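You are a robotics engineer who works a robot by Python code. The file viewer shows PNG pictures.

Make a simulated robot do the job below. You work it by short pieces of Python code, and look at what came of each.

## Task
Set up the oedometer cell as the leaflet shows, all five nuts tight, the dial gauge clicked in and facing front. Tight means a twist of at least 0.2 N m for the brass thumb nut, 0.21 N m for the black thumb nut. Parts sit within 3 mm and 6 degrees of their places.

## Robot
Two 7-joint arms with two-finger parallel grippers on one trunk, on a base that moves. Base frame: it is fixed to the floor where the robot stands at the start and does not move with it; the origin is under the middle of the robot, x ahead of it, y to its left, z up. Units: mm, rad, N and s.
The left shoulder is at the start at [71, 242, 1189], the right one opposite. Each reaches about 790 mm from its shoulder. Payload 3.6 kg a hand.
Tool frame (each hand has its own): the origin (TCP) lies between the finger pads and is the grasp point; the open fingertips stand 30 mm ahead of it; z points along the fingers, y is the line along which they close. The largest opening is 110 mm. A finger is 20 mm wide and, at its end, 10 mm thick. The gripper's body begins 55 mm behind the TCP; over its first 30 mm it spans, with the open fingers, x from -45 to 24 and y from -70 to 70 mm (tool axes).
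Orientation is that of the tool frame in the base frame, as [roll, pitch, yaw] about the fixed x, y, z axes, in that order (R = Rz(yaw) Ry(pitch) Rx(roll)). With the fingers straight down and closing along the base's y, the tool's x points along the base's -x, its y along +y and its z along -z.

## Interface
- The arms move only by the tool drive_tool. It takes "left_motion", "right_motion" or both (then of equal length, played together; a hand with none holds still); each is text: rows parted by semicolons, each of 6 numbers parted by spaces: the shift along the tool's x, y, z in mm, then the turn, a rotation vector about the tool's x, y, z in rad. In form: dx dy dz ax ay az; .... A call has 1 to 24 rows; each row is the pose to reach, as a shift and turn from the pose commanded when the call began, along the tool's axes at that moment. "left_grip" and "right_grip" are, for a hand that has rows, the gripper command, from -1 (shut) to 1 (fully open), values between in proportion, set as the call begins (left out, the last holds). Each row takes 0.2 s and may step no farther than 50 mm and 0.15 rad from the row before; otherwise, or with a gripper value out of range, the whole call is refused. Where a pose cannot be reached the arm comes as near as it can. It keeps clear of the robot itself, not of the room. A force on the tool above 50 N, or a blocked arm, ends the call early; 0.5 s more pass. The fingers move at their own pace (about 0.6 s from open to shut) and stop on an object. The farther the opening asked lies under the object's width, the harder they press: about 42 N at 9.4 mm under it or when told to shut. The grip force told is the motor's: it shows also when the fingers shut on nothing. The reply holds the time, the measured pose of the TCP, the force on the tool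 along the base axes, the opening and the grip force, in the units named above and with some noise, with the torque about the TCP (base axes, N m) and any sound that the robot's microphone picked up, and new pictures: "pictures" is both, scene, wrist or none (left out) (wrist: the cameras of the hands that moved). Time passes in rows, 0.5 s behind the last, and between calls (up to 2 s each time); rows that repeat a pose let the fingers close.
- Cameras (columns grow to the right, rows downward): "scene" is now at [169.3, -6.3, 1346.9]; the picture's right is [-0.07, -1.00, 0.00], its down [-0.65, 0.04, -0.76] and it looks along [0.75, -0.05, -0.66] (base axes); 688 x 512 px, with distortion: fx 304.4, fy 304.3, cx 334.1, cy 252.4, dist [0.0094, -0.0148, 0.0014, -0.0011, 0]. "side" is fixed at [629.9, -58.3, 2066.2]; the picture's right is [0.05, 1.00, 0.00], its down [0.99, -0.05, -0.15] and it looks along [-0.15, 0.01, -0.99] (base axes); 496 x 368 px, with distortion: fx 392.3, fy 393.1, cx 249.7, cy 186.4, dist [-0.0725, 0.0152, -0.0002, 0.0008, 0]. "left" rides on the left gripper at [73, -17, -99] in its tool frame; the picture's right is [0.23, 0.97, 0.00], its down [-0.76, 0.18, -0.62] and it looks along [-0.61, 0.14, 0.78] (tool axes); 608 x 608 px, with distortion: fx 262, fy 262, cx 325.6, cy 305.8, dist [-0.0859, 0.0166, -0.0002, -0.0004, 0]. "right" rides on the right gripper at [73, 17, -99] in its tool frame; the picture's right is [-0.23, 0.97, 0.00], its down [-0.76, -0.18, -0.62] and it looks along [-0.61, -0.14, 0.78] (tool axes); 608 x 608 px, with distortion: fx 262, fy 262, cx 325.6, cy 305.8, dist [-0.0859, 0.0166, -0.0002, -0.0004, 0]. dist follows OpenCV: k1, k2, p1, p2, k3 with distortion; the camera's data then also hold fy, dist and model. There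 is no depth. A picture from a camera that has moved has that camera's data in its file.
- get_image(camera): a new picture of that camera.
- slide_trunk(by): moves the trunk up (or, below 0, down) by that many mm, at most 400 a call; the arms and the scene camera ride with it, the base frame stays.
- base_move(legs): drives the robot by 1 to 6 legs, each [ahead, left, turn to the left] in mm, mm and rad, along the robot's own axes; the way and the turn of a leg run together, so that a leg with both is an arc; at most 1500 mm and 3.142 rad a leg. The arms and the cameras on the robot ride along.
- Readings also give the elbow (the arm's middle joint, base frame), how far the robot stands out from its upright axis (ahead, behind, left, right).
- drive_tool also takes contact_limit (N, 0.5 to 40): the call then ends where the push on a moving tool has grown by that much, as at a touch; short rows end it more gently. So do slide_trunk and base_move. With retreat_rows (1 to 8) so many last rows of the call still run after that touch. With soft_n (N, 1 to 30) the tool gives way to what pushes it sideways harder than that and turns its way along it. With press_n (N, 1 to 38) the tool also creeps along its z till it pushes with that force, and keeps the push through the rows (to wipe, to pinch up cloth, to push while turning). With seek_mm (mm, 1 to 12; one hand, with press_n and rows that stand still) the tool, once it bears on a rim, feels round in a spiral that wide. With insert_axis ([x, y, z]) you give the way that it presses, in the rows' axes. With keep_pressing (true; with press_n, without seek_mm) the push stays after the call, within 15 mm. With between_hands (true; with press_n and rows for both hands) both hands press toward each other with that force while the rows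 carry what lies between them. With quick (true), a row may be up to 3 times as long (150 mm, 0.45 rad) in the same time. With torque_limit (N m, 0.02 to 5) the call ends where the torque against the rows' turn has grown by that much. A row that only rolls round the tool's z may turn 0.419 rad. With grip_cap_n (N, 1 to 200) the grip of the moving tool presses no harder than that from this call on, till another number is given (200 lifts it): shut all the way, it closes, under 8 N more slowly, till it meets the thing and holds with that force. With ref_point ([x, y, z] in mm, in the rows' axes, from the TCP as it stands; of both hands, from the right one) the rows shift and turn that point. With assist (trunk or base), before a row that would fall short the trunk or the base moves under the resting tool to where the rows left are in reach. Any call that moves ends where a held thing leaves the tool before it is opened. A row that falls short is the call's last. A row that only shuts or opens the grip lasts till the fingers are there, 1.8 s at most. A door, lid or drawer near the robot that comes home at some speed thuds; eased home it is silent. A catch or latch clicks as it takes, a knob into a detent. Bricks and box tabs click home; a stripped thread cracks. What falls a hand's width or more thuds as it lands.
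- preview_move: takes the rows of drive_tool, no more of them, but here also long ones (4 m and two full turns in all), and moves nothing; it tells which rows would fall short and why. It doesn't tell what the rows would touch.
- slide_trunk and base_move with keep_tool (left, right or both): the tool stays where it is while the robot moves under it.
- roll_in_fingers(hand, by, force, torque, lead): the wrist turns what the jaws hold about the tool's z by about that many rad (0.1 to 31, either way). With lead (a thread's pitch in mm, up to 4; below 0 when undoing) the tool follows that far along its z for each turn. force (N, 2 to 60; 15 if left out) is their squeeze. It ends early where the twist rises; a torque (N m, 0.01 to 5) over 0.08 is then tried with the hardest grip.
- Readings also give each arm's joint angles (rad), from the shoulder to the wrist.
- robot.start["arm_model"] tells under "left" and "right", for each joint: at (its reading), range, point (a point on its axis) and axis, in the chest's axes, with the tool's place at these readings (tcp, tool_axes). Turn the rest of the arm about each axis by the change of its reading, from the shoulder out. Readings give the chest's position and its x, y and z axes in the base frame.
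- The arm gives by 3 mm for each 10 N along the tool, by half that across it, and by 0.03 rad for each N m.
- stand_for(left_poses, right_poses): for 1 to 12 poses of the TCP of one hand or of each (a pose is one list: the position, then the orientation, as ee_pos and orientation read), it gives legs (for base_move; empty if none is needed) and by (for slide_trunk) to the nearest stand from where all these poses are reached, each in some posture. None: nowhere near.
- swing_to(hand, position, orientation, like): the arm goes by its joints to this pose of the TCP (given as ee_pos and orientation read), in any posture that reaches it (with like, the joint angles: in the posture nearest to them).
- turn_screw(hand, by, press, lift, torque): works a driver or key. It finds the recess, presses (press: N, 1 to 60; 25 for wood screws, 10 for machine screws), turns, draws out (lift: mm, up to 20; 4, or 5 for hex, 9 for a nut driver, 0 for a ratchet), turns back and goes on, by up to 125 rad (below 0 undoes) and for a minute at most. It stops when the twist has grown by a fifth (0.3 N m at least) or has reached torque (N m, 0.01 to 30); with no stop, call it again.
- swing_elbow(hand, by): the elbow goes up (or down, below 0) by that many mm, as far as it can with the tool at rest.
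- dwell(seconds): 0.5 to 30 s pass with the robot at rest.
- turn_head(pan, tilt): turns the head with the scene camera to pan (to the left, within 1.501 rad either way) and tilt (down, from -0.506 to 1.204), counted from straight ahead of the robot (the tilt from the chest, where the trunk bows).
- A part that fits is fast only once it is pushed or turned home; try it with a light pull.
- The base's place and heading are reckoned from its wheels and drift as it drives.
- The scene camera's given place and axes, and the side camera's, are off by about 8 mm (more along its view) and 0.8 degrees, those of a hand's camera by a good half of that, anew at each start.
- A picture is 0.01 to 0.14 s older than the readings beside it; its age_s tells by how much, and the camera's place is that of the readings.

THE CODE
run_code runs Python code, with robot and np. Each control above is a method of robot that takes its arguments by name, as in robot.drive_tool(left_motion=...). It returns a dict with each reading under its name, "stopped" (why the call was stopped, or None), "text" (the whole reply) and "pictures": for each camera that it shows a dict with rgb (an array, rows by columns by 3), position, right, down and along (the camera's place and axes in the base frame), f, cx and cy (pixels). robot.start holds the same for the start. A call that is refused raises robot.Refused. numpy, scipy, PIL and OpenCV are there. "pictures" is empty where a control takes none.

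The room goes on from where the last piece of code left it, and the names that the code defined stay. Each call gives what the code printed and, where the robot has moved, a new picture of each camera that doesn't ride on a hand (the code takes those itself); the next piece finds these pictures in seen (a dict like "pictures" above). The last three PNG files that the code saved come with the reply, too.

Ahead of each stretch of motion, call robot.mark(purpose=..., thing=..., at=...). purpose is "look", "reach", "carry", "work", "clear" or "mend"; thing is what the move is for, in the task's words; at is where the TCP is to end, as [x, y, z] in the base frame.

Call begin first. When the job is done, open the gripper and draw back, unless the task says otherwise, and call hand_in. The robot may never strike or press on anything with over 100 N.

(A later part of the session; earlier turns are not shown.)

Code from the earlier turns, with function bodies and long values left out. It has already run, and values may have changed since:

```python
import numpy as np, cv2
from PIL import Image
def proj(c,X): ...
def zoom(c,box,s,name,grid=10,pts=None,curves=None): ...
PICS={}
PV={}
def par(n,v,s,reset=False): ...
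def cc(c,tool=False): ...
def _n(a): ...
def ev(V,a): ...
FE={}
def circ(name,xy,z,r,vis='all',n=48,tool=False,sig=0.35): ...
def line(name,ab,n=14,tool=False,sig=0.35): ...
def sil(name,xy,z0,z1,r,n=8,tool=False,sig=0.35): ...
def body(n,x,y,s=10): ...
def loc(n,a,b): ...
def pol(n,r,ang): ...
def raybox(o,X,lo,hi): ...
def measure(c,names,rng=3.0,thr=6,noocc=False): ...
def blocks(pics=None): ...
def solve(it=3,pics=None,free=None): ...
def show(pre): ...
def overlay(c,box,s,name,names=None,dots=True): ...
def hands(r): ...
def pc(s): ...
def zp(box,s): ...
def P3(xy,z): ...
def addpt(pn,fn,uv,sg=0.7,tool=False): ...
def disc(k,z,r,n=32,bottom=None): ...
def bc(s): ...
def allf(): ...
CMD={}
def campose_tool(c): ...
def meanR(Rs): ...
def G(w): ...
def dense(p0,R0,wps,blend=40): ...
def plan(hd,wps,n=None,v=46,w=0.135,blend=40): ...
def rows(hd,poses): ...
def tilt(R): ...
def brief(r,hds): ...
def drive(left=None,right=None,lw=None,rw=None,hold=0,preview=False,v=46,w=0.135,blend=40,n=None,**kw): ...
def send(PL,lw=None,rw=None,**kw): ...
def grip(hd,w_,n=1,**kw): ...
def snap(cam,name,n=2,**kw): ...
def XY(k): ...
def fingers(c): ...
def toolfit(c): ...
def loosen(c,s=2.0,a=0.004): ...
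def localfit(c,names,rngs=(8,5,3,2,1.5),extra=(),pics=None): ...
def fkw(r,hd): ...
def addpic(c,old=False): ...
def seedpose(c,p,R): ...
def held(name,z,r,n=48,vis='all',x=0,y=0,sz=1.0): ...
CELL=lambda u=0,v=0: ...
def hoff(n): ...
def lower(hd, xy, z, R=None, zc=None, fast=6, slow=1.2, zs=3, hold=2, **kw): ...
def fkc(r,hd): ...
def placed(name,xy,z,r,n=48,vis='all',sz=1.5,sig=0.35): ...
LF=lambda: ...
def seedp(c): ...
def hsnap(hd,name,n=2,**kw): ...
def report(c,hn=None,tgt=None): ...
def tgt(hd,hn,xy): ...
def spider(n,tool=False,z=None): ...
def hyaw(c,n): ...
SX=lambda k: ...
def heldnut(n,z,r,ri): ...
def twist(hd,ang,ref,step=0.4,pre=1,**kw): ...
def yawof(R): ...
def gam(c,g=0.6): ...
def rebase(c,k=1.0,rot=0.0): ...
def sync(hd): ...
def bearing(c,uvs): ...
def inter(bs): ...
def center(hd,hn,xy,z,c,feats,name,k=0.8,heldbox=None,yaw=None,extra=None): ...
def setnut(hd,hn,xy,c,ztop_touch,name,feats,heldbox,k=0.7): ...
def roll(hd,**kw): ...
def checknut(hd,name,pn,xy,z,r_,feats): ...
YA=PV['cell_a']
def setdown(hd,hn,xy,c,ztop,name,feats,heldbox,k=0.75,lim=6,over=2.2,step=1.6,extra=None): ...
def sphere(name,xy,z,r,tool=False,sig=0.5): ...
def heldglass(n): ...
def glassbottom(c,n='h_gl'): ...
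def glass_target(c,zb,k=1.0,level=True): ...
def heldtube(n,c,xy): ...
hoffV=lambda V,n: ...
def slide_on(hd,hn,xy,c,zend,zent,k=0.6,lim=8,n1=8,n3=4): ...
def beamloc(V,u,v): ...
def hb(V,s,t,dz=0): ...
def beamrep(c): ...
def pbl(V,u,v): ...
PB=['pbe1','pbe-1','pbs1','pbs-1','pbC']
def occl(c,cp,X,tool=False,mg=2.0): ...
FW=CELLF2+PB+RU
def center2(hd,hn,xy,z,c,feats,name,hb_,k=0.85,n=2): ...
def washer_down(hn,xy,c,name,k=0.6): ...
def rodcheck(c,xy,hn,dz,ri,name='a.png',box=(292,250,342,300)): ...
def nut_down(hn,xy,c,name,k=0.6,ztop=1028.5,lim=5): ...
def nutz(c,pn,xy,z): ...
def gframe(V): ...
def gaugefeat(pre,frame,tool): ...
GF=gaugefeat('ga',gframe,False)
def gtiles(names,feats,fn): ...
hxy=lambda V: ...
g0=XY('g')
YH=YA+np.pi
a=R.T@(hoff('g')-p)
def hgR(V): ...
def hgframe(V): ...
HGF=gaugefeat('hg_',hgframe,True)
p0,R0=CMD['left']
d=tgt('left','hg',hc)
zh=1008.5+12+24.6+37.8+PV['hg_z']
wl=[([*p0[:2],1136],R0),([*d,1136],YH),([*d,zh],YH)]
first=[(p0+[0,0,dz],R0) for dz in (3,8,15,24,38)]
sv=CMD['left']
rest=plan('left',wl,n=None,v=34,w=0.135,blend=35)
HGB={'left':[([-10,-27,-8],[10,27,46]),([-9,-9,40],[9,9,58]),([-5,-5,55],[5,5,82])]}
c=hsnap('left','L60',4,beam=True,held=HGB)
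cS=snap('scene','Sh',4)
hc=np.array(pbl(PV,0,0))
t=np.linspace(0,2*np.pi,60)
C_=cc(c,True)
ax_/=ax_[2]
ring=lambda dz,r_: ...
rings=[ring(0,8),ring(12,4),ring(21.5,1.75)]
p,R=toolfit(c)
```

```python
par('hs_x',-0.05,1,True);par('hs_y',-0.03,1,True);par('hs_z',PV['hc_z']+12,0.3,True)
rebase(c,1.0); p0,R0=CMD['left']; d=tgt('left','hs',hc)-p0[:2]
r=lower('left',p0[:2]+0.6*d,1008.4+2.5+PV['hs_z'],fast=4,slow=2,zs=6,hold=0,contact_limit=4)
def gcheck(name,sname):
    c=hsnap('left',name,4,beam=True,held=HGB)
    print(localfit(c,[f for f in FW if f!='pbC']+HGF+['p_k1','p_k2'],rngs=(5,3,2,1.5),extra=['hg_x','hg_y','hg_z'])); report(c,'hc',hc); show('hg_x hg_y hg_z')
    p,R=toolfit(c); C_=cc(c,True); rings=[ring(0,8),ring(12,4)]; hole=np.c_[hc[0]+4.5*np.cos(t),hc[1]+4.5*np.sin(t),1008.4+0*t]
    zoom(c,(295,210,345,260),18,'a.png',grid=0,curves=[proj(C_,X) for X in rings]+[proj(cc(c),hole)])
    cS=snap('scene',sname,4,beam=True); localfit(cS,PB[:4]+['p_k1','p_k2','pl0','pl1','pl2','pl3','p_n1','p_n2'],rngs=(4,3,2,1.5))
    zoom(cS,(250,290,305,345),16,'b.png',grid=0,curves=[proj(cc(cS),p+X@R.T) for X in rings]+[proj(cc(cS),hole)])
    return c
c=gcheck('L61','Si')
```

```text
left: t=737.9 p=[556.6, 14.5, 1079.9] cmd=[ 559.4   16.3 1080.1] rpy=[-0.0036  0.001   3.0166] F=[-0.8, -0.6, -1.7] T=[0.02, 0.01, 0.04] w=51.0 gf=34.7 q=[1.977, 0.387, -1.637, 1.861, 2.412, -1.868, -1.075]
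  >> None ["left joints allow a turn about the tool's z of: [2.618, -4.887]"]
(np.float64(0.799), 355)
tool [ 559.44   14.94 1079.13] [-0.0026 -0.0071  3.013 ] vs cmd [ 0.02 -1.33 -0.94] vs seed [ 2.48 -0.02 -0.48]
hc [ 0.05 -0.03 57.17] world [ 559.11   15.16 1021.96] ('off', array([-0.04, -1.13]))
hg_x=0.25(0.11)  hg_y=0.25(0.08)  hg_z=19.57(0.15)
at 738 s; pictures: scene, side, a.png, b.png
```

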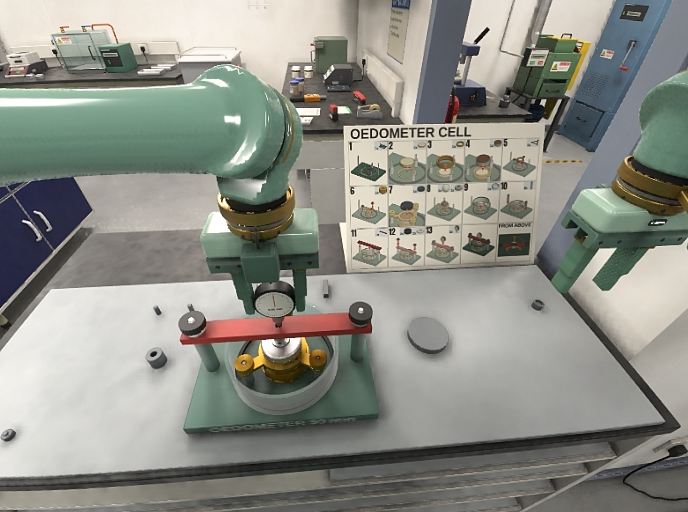

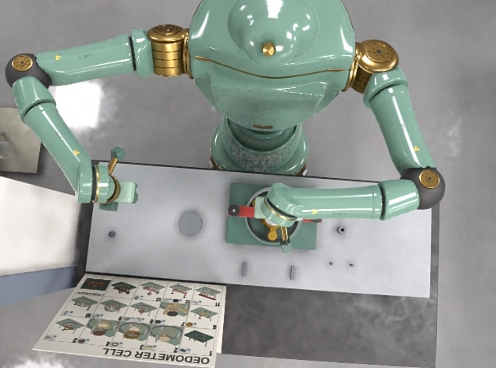

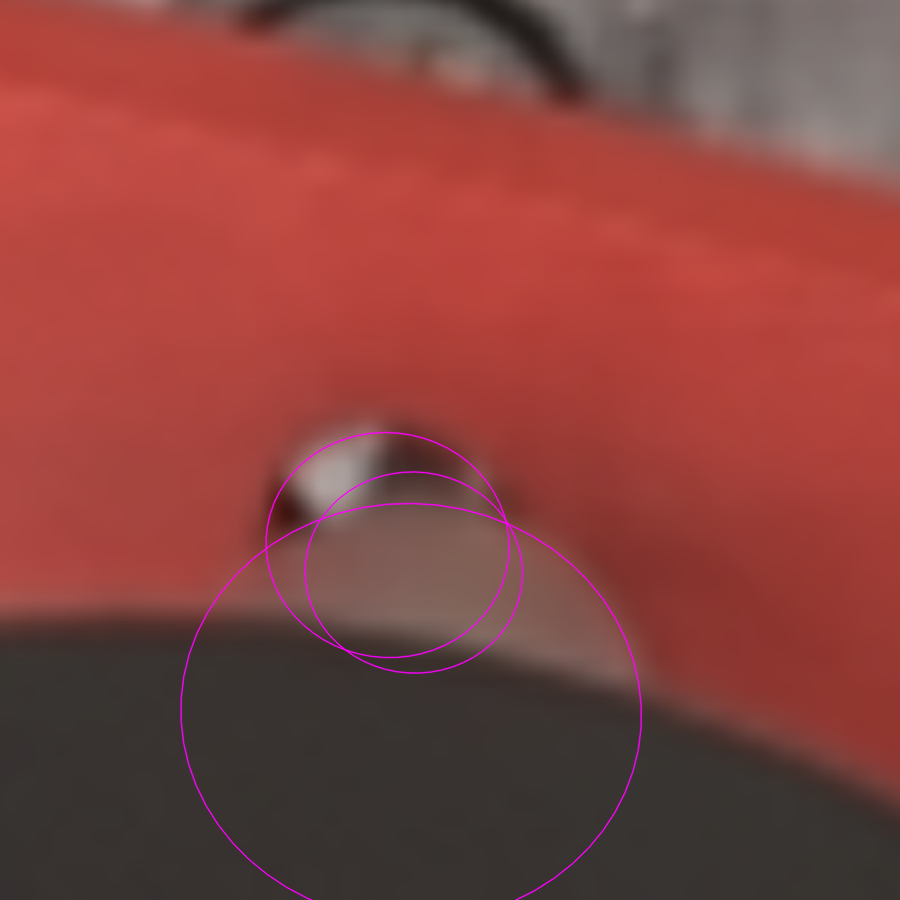

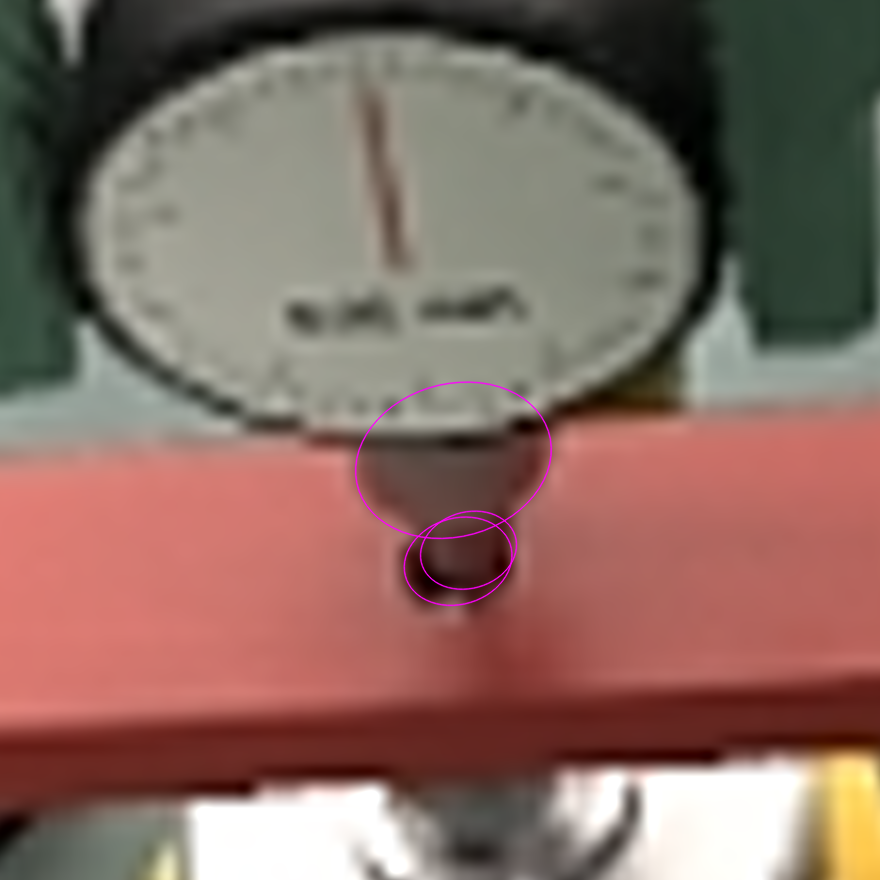

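```python
rebase(c,1.0); p0,R0=CMD['left']; q=p0[:2]+np.array([0.1,1.15])
zs=[p0[2],p0[2]-0.4]+list(np.linspace(p0[2]-0.4,1064.0,13)[1:])
r=send({'left':[(np.r_[q,z],R0) for z in zs]},contact_limit=6); print(r['text'][-350:])
c=gcheck('L62','Sj')
```

```text
left: t=741.5 p=[557.5, 16.2, 1067.1] cmd=[ 559.5   16.1 1067.1] rpy=[0.0026 0.002  3.0166] F=[-4.4, -1.7, -2.1] T=[0.0, -0.09, 0.0] w=51.0 gf=35.5 q=[1.944, 0.398, -1.641, 1.876, 2.368, -1.848, -1.079]
  >> stopped in row 14 (left hand): the force on the tool changed by as much as was asked; the commanded pose now lies on the row's line, as far along as the tool got ["left joints allow a turn about the tool's z of: [2.618, -4.887]", 'heard: snap', "stopped in row 14 (left hand): the force on the tool changed by as much as was asked; the commanded pose now lies on the row's line, as far along as the tool got"]
392.0, 595.0]
chest position: [184.5, 15.8, 1197.3]
chest axes: [[0.9811, -0.1357, -0.1376], [0.137, 0.9906, 0.0004], [0.1363, -0.0193, 0.9905]]
head pan, tilt: [-0.068, 0.714]
heard: snap
stopped in row 14 (left hand): the force on the tool changed by as much as was asked; the commanded pose now lies on the row's line, as far along as the tool got
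(np.float64(0.804), 350)
tool [ 558.92   16.5  1066.03] [ 0.0028 -0.004   3.0118] vs cmd [-0.61  0.41 -1.07] vs seed [ 1.74 -0.16 -0.12]
hc [ 0.05 -0.03 57.17] world [ 558.73   16.39 1008.87] ('off', array([-0.41,  0.1 ]))
hg_x=0.28(0.11)  hg_y=0.24(0.08)  hg_z=19.48(0.15)
at 741 s; pictures: scene, side, a.png, b.png
```

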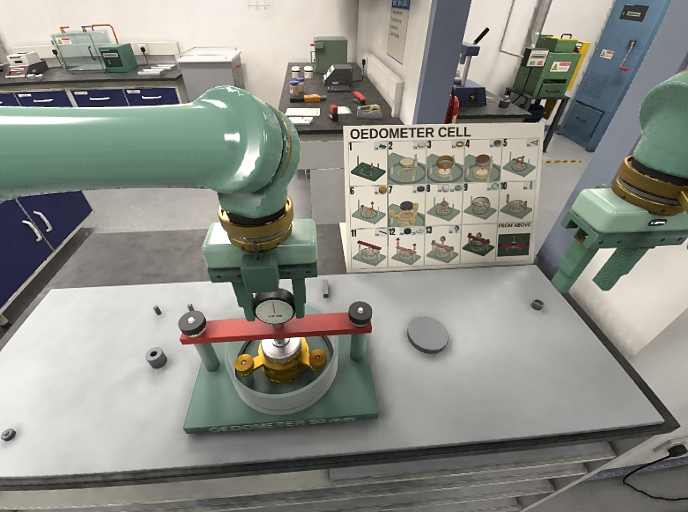

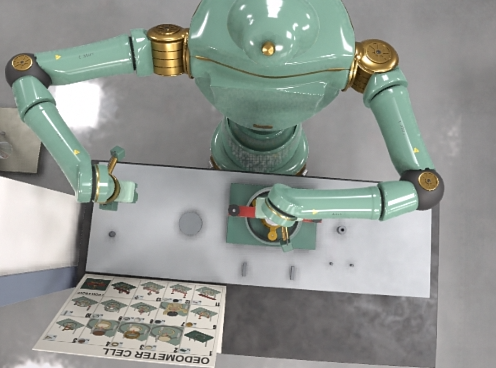

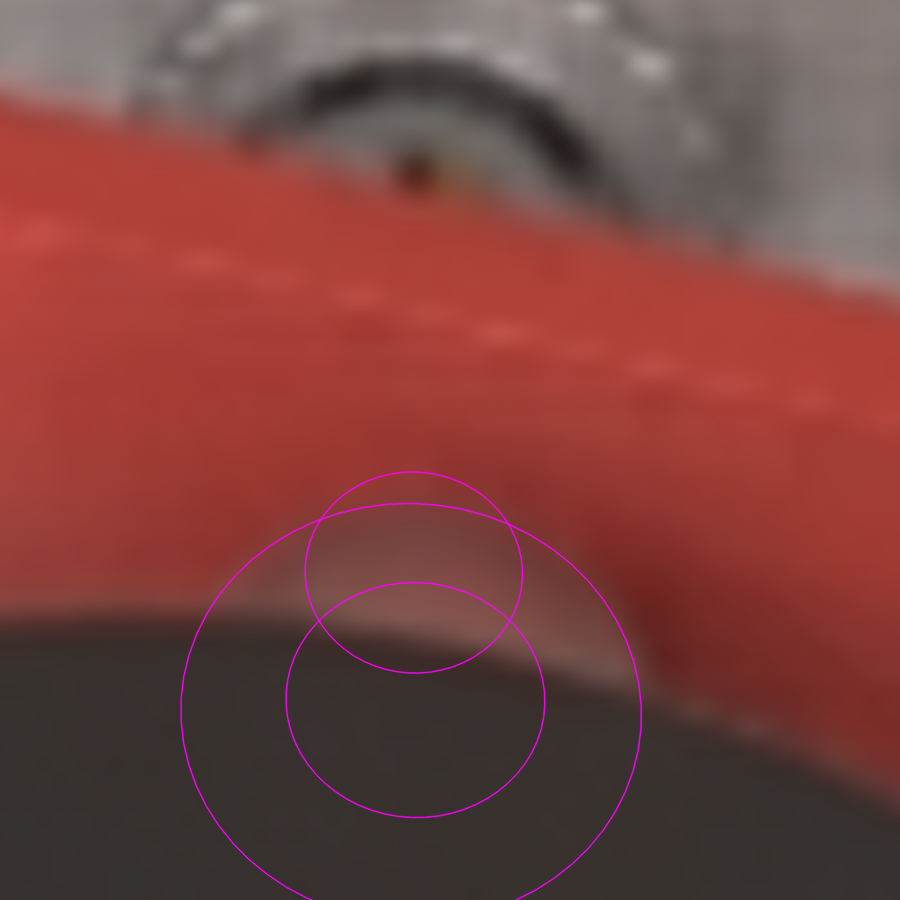

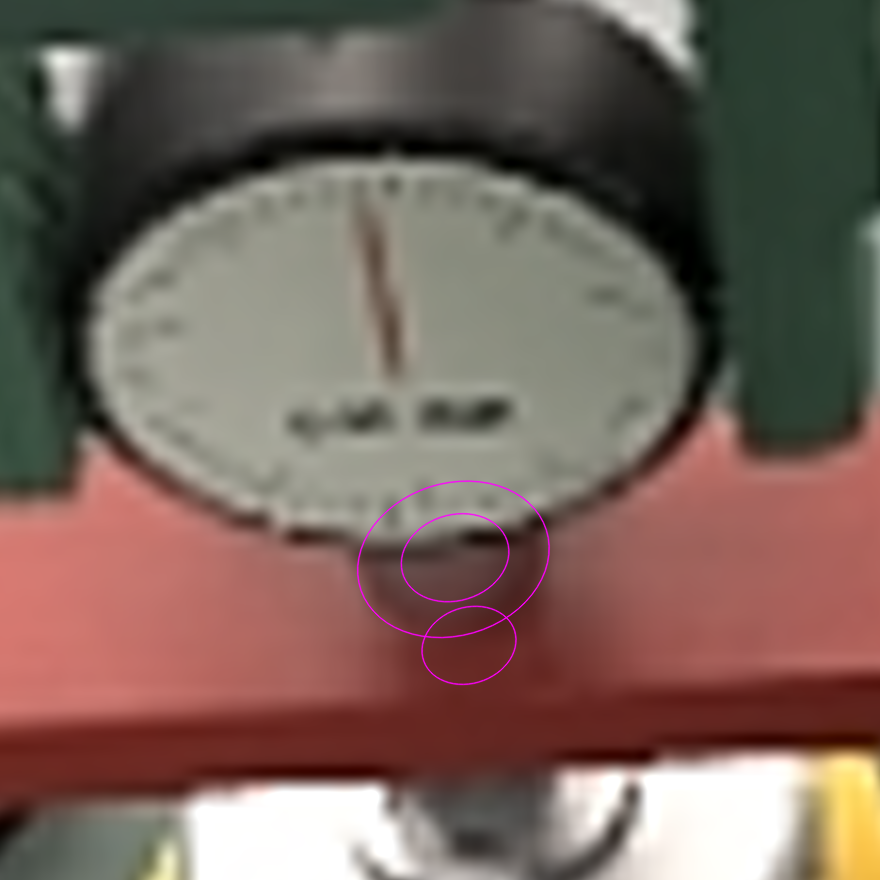

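```python
rebase(c,1.0); p0,R0=CMD['left']
robot.mark(purpose='work',thing='dial gauge',at=[float(p0[0]),float(p0[1]),float(p0[2])])
r=send({'left':[(p0+[0,0,0.3*i],R0) for i in range(1,13)]},contact_limit=3); print(r['text'][-300:])
c=gcheck('L63','Sk')
```

```text
left: t=742.8 p=[557.5, 16.3, 1067.1] cmd=[ 558.9   16.5 1067.1] rpy=[0.0026 0.002  3.0166] F=[-1.0, -1.9, -1.9] T=[-0.03, -0.02, 0.02] w=51.0 gf=35.0 q=[1.944, 0.398, -1.641, 1.88, 2.367, -1.848, -1.077]
  >> stopped in row 4 (left hand): the force on the tool changed by as much as was asked; the commanded pose now lies on the row's line, as far along as the tool got ["left joints allow a turn about the tool's z of: [2.618, -4.887]", "stopped in row 4 (left hand): the force on the tool changed by as much as was asked; the commanded pose now lies on the row's line, as far along as the tool got"]
 15.7, 1197.3]
chest axes: [[0.9811, -0.1357, -0.1379], [0.137, 0.9906, 0.0005], [0.1365, -0.0193, 0.9904]]
head pan, tilt: [-0.068, 0.714]
stopped in row 4 (left hand): the force on the tool changed by as much as was asked; the commanded pose now lies on the row's line, as far along as the tool got
(np.float64(0.811), 348)
tool [ 558.95   16.51 1066.02] [ 0.003  -0.0049  3.0119] vs cmd [ 0.02  0.02 -1.08] vs seed [ 1.95 -0.2  -0.01]
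hc [ 0.05 -0.03 57.17] world [ 558.7    16.4  1008.86] ('off', array([-0.45,  0.12]))
hg_x=0.29(0.11)  hg_y=0.24(0.08)  hg_z=19.47(0.16)
at 743 s; pictures: scene, side, a.png, b.png
```

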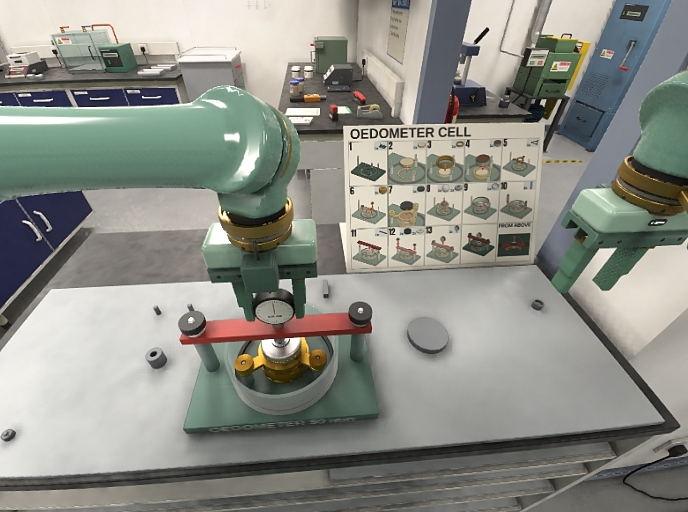

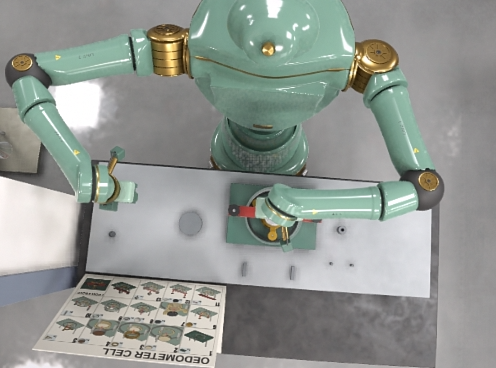

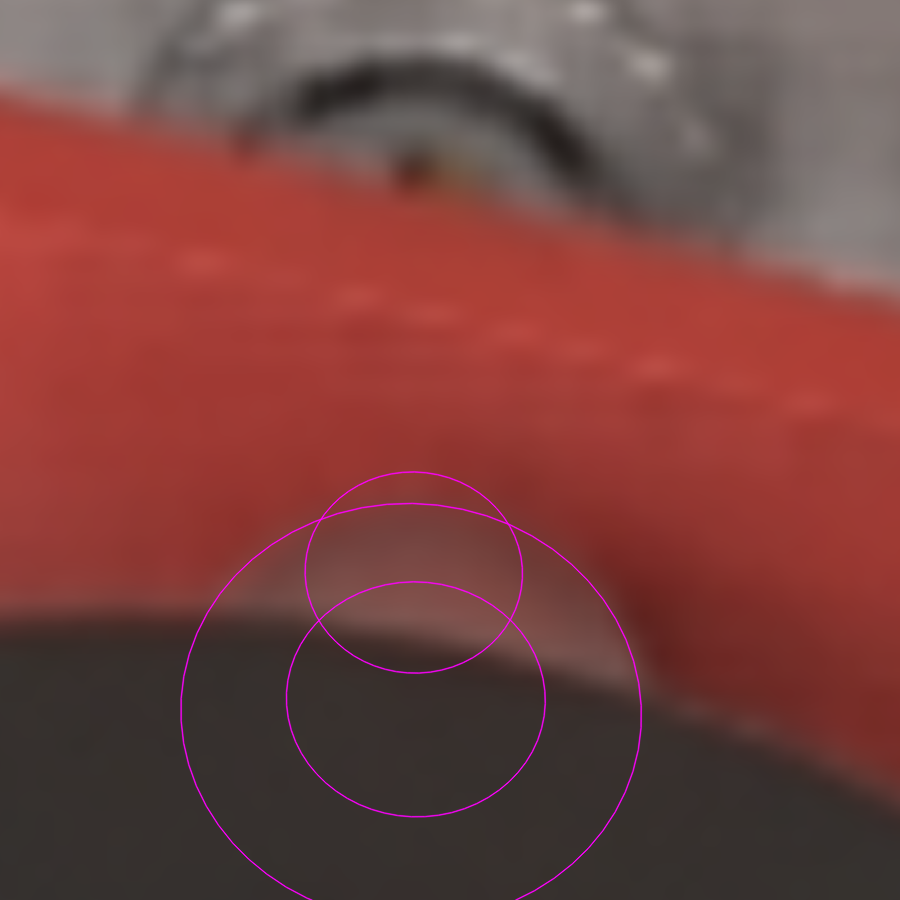

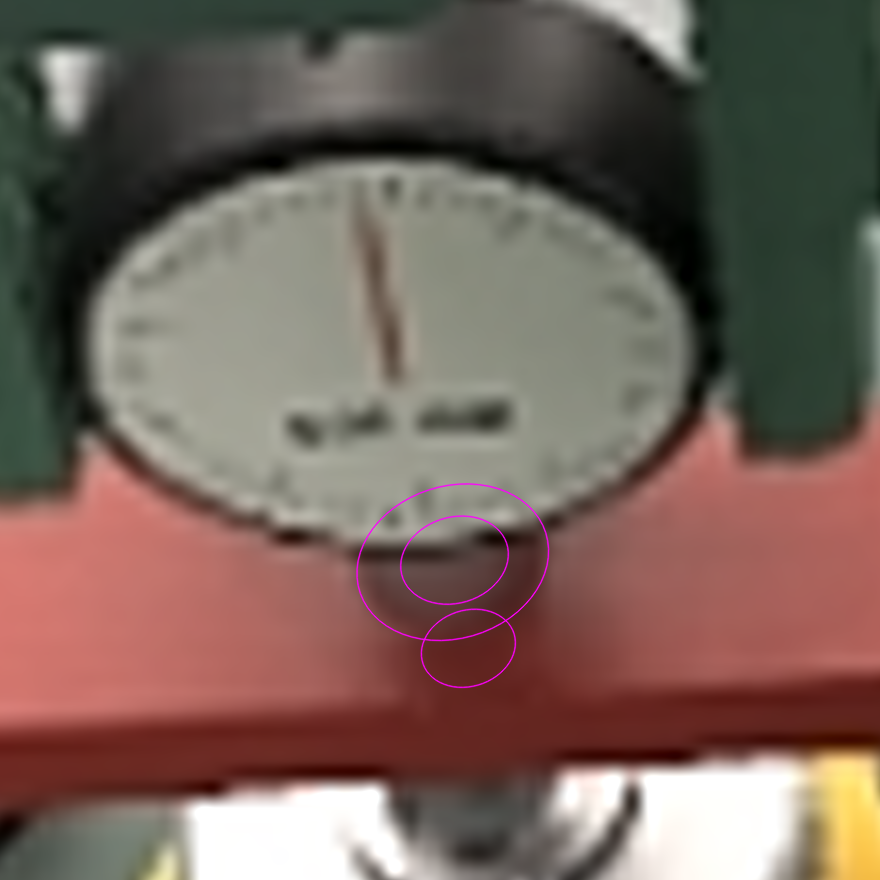

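```python
rebase(c,1.0); p0,R0=CMD['left']
r=send({'left':[(p0+[0,0,z],R0) for z in (0.5,1.0,1.5,2.0,2.0,2.0,2.0)]}); print(r['text'][-250:])
c=gcheck('L64','Sl')
```

```text
left: t=744.3 p=[557.5, 16.3, 1067.2] cmd=[ 558.9   16.5 1068. ] rpy=[0.0026 0.002  3.0166] F=[-2.4, -2.6, -4.1] T=[-0.03, -0.03, 0.0] w=51.0 gf=35.2 q=[1.944, 0.398, -1.641, 1.88, 2.368, -1.848, -1.077]
  >> None ['left_mean force: [-2.15, -2.39, -4.0]', 'right_mean force: [-0.13, -0.08, -0.13]', "left joints allow a turn about the tool's z of: [2.618, -4.887]"]
2.0]
robot x, y, heading: [136.9, 27.0, -0.14]
stands out: [519.0, 304.0, 392.0, 595.0]
chest position: [185.0, 15.7, 1197.3]
chest axes: [[0.9811, -0.1357, -0.1381], [0.137, 0.9906, 0.0005], [0.1367, -0.0194, 0.9904]]
head pan, tilt: [-0.068, 0.714]
(np.float64(0.813), 348)
tool [ 558.98   16.51 1066.02] [ 0.003  -0.0055  3.012 ] vs cmd [ 0.03 -0.   -2.  ] vs seed [ 2.02 -0.18 -0.02]
hc [ 0.05 -0.03 57.17] world [ 558.7    16.41 1008.86] ('off', array([-0.45,  0.12]))
hg_x=0.30(0.11)  hg_y=0.25(0.081)  hg_z=19.45(0.16)
at 744 s; pictures: scene, side, a.png, b.png
```

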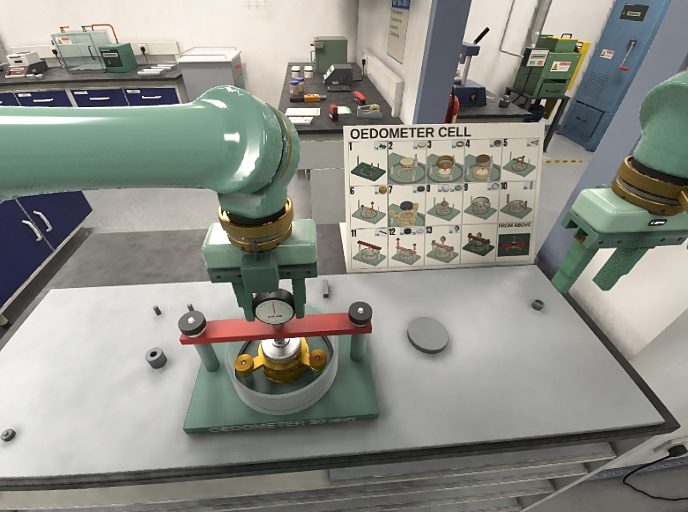

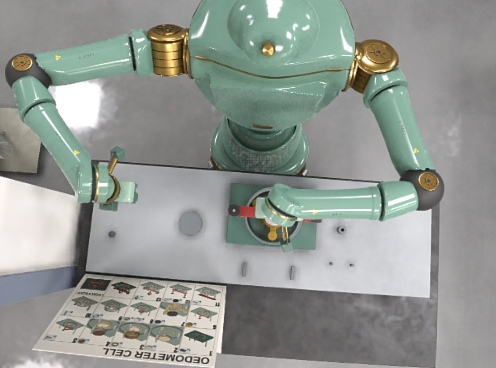

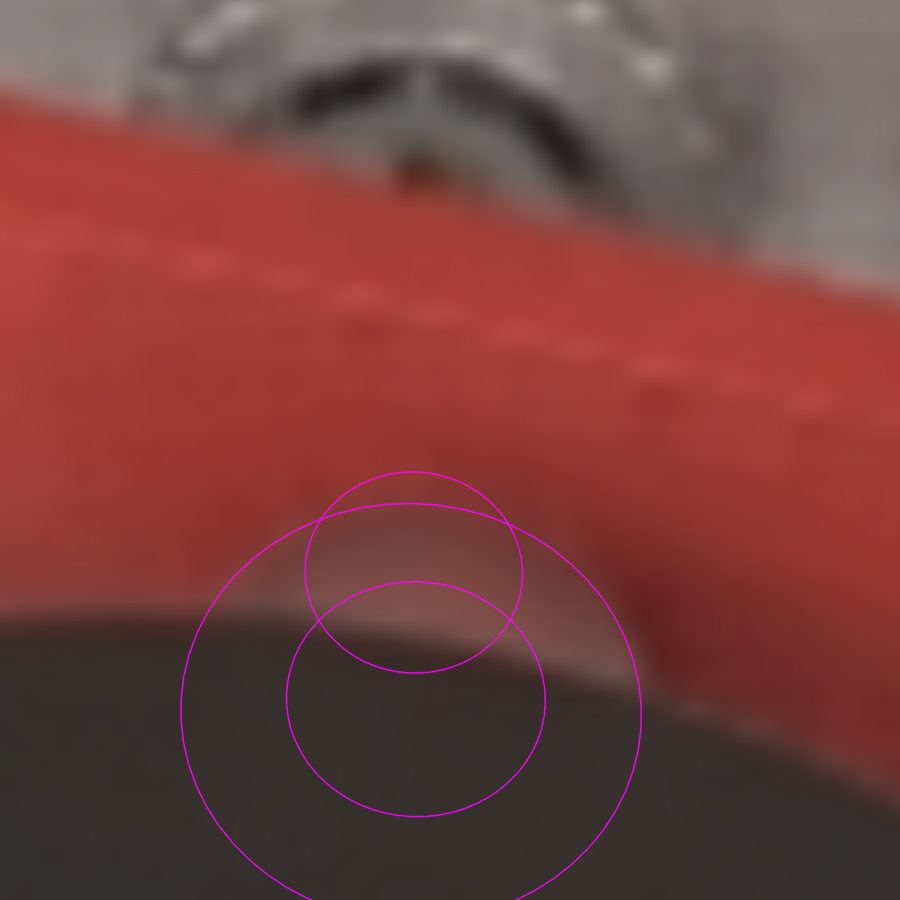

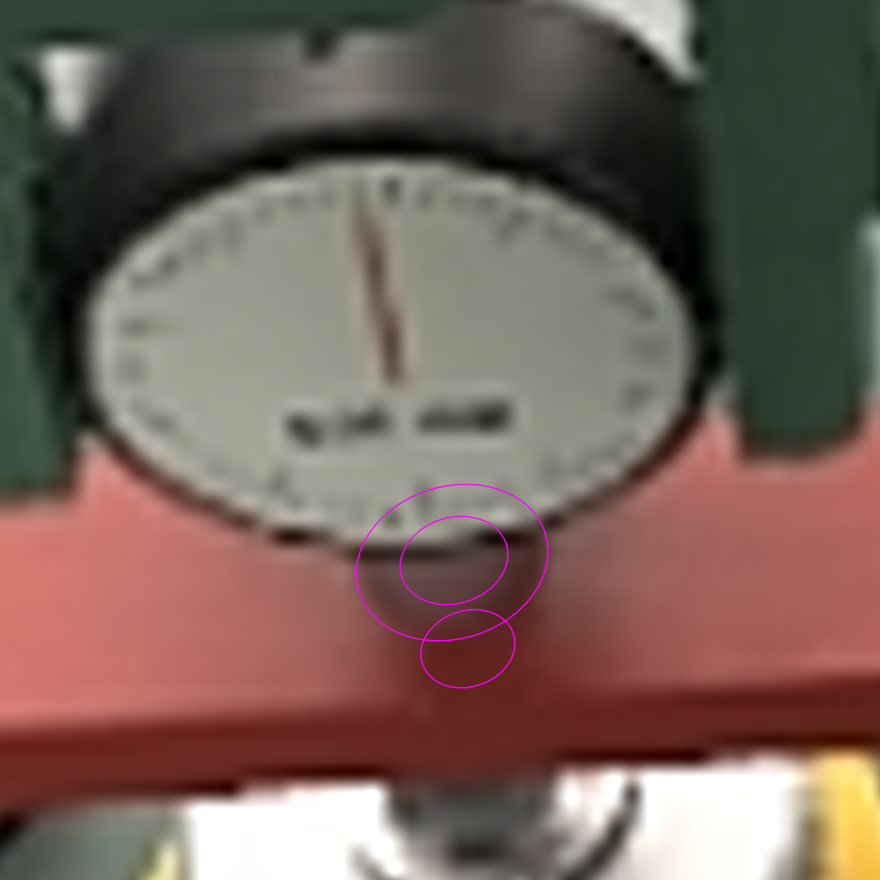

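```python
p0,R0=CMD['left']; pk=[500.,300.,1140.]
robot.mark(purpose='clear',thing='dial gauge',at=pk)
r=grip('left',80); print(r['text'][-120:])
wl=[([*p0[:2],1150],R0),(pk,R0)]
drive(left=wl,blend=25,v=36,preview=True)
r=drive(left=wl,blend=25,v=36); print(r['left_elbow'], 'heard' in r['text'])
cS=snap('scene','Sm',5,beam=True); cD=snap('side','Dm',5,beam=True); c=hsnap('left','L65',4,beam=True)
zoom(cS,(150,270,410,445),5,'a.png',grid=0); zoom(cD,(210,170,350,270),8,'b.png',grid=0); Image.fromarray(c['rgb']).resize((1216,1216),Image.BICUBIC).save('c.png')
```

```text
left: t=745.4 p=[557.3, 17.2, 1067.0] cmd=[ 558.9   16.5 1068. ] rpy=[0.0006 0.002  3.0166] F=[0.2, 0.3, -0.4] T=[0.04, 0.02, -0.01] w=79.8 gf=0.0 q=[1.946, 0.398, -1.641, 1.88, 2.368, -1.848, -1.077]
  >> None ['left_mean force: [0.31, -0.34, -0.47]', 'right_mean force: [-0.07, 0.09, 0.04]', "left joints allow a turn about the tool's z of: [2.618, -4.887]"]
t axes: [[0.9811, -0.1356, -0.1381], [0.137, 0.9906, 0.0002], [0.1367, -0.0191, 0.9904]]
head pan, tilt: [-0.068, 0.714]
12 every row is in reach
left: t=748.2 p=[495.7, 298.4, 1142.2] cmd=[ 500.  300. 1140.] rpy=[0.0026 0.002  3.0146] F=[-0.2, -0.2, 0.5] T=[0.02, 0.01, 0.01] w=79.8 gf=0.0 q=[2.26, 1.361, -1.623, 2.313, 2.855, -2.332, -1.262]
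  >> None ["left joints allow a turn about the tool's z of: [1.745, -4.538]"]
[358.3, 538.9, 1243.2] False
at 748 s; pictures: scene, side, a.png, b.png, c.png
```

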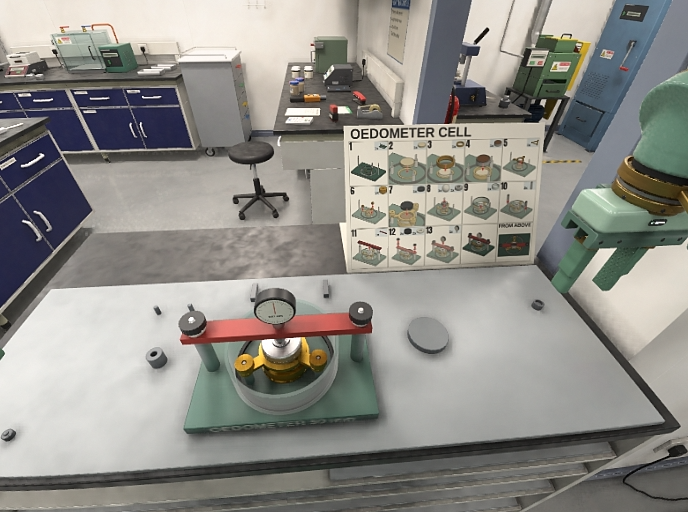

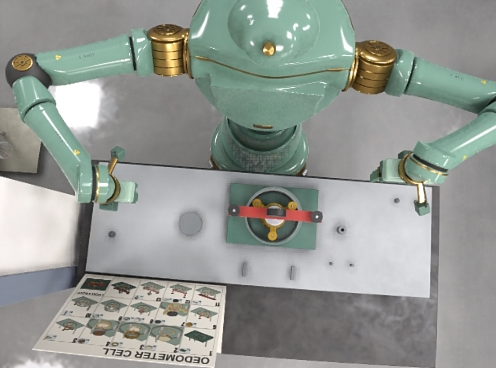

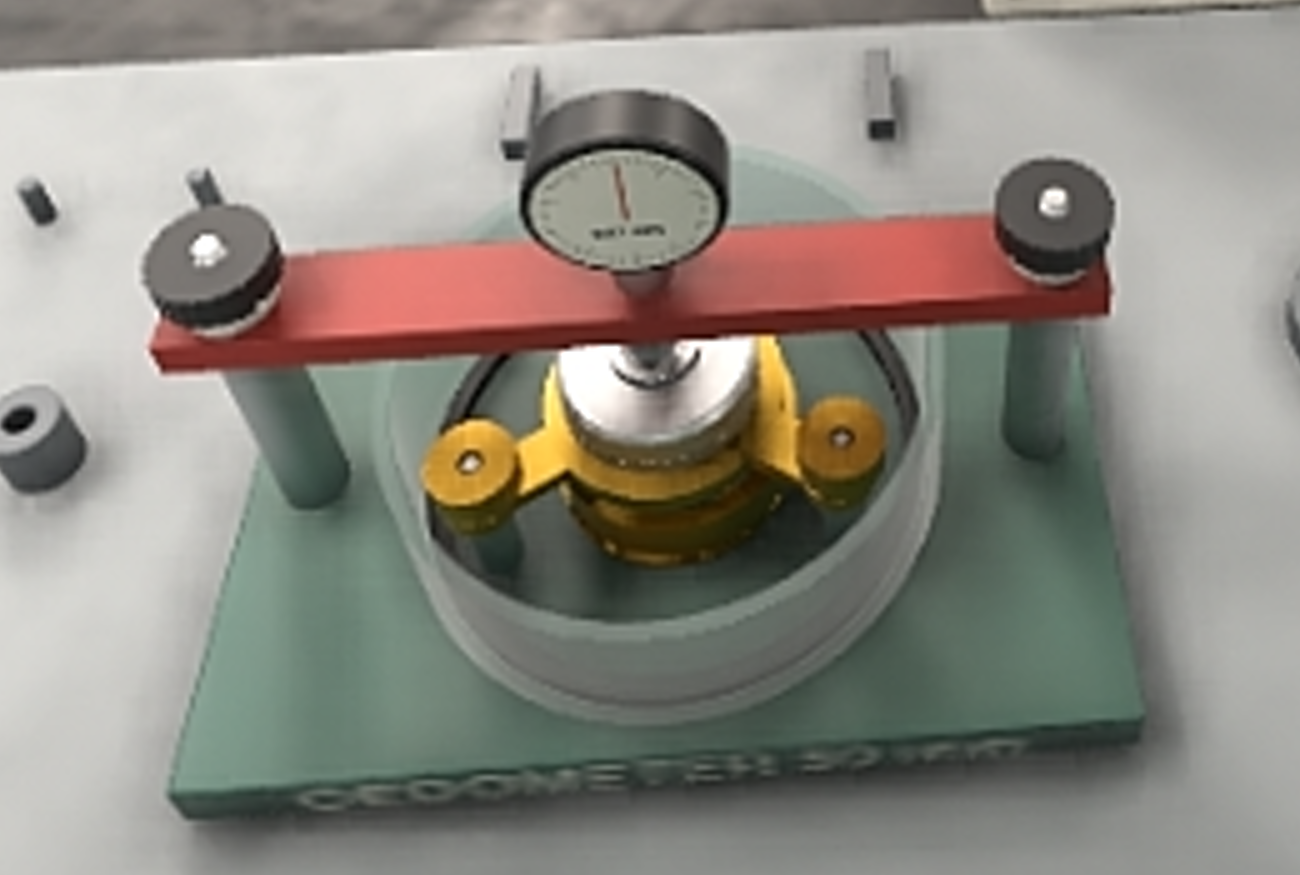

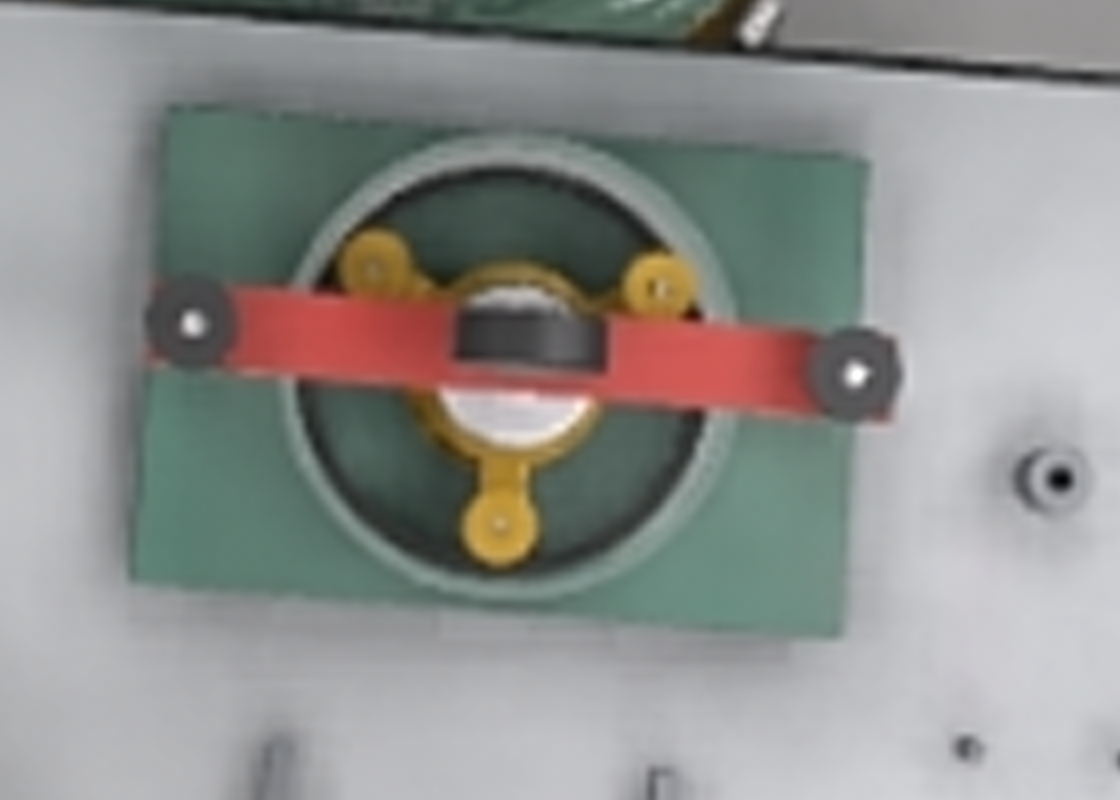

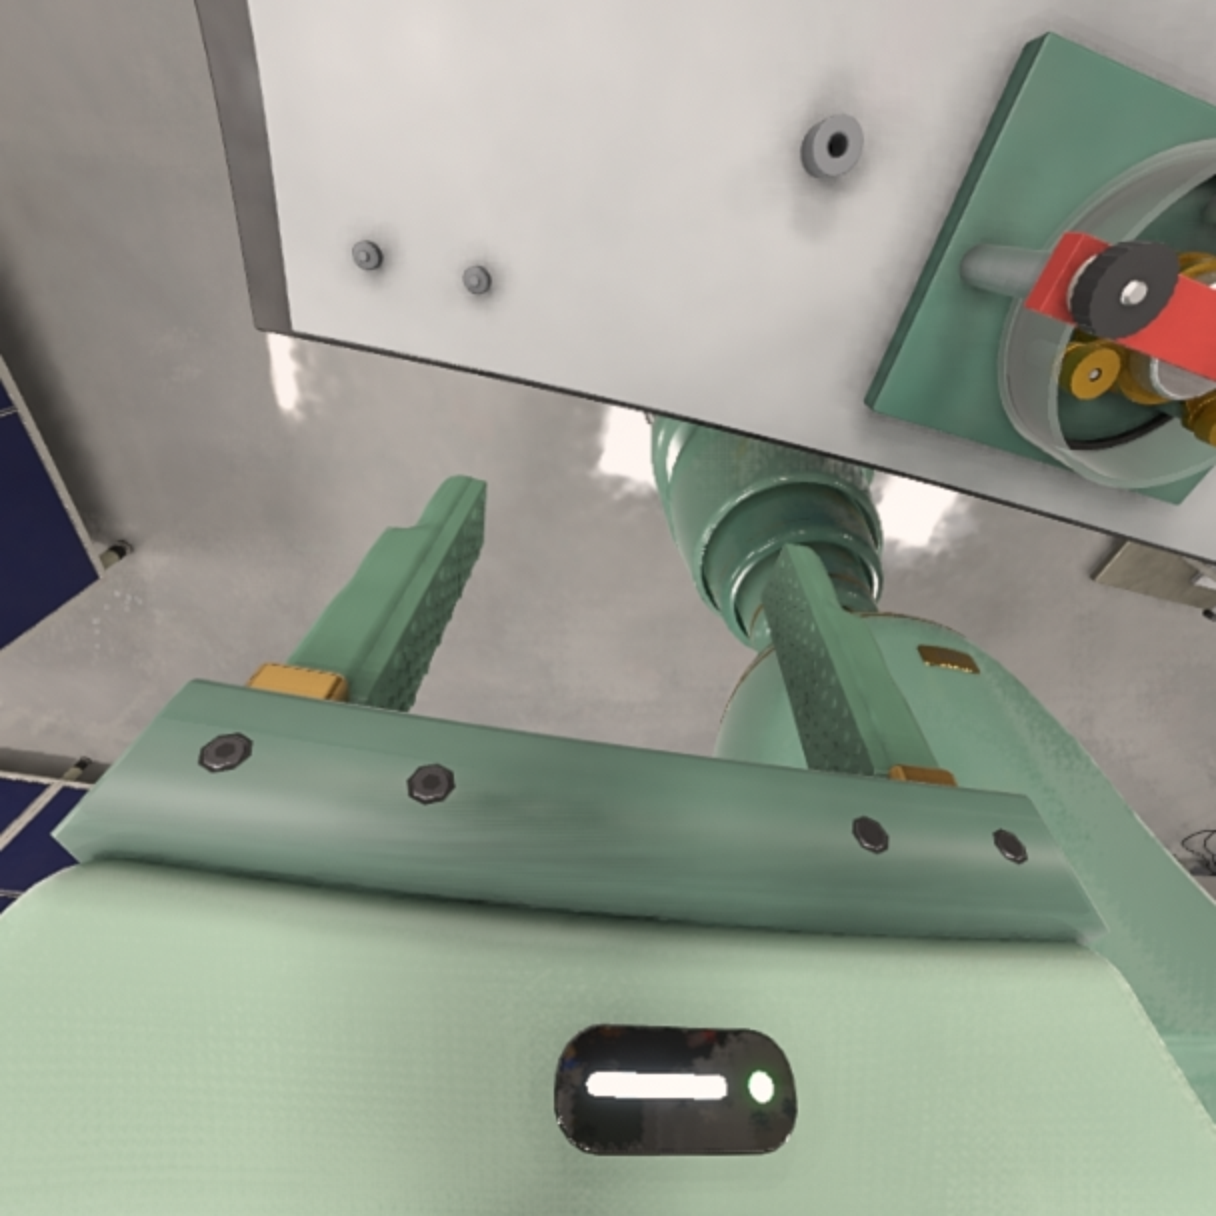

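```python
PD={p['name']:p for p in PICS} if isinstance(PICS,list) else PICS
base=PB[:4]+['p_k1','p_k2','pl0','pl1','pl2','pl3','p_n1','p_n2','p_n3']
for c_ in (cS,cD,c): print(localfit(c_,base,rngs=(5,3,2,1.5)))
par('g_x',hc[0],2,True);par('g_y',hc[1],2,True);par('g_z',1046.3,2,True);par('g_a',YA,0.1,True)
for rng in (3,2,1.5):
    for c_ in (cS,cD): measure(c_,GF,rng)
    q=solve(2,pics=['Sm','Dm'],free=lambda k:k in('g_x','g_y','g_z','g_a'))
show('g_x g_y g_z g_a'); print('gauge off',hoff('g')[:2]-CELL(),np.degrees(PV['g_a']-YA))
placed('pw',CELL(),966.3,'gl_r',n=72,sz=3); circ('pwb',lambda V:(V['pw_x'],V['pw_y']),lambda V:V['pw_z']-49.6,'gl_r',vis='near',n=72); circ('pwi',lambda V:(V['pw_x'],V['pw_y']),'pw_z','gl_ri',n=72)
wp=['Sm','L65','L60','L56','L41','L26']
for rng in (3,2,1.5):
    for n_ in wp: measure(PD[n_],['pw','pwb','pwi'],rng)
    q=solve(2,pics=wp,free=lambda k:k.startswith('pw_'))
show('pw_'); print('wall off',hoff('pw')[:2]-CELL())
print('cap off',hoff('p_cap')[:2]-CELL(),'beam off',hc-CELL())
overlay(cS,(200,275,360,425),7,'a.png',names=GF+['pw','pwb','pwi']);
```

```text
(np.float64(0.596), 268)
(np.float64(0.535), 310)
(np.float64(0.677), 126)
g_x=558.78(0.34)  g_y=16.35(0.097)  g_z=1046.76(0.41)  g_a=-0.1200(0.0081)
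gauge off [-0.68743326  0.99397971] 0.5243480450943215
pw_x=561.03(0.03)  pw_y=15.02(0.038)  pw_z=966.31(0.064)
wall off [ 1.57199902 -0.32944394]
cap off [1.12286273 1.62419587] beam off [-0.31512285  0.93292581]
at 748 s; pictures: a.png
```

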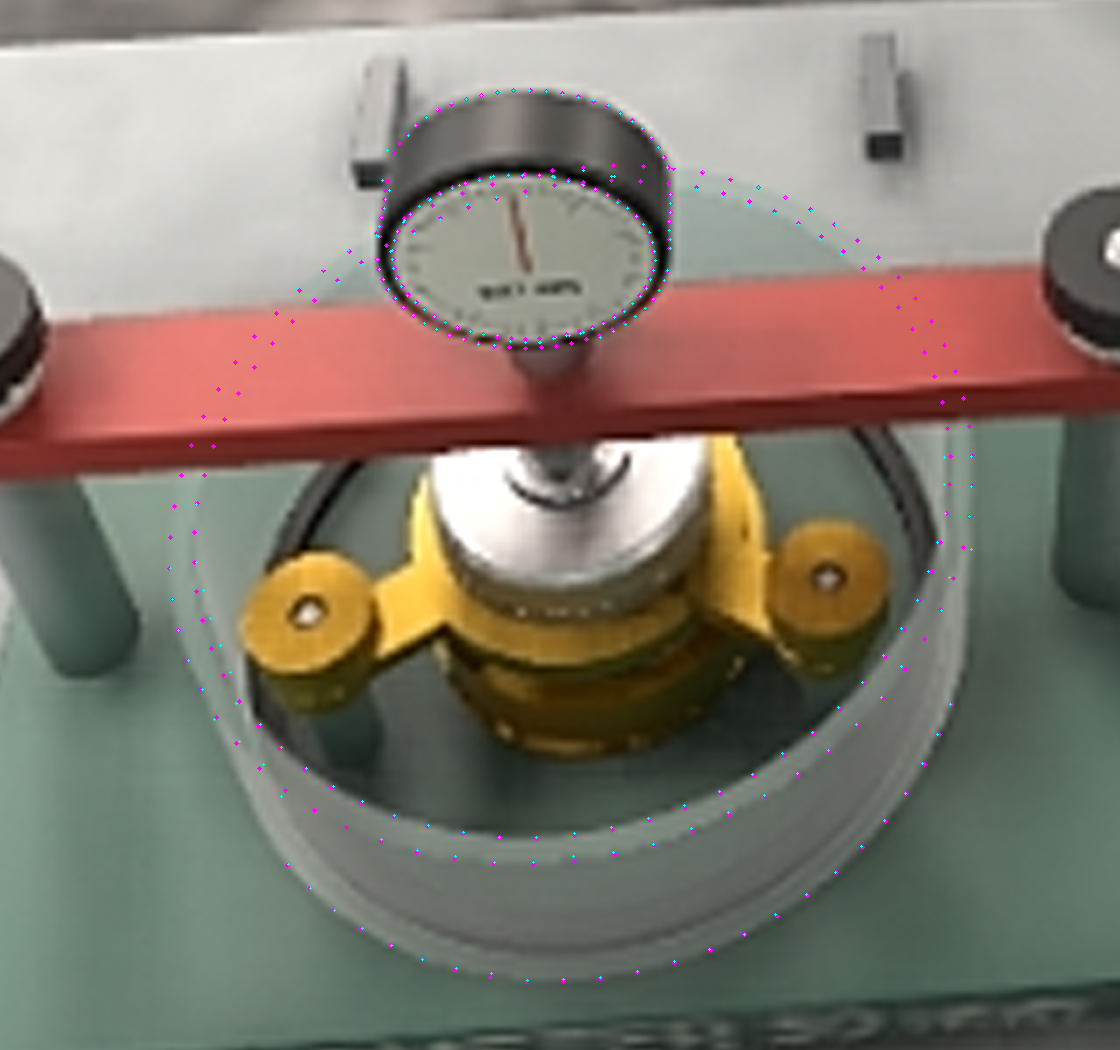

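Request:
hand_in()

```text
Handed in.
```

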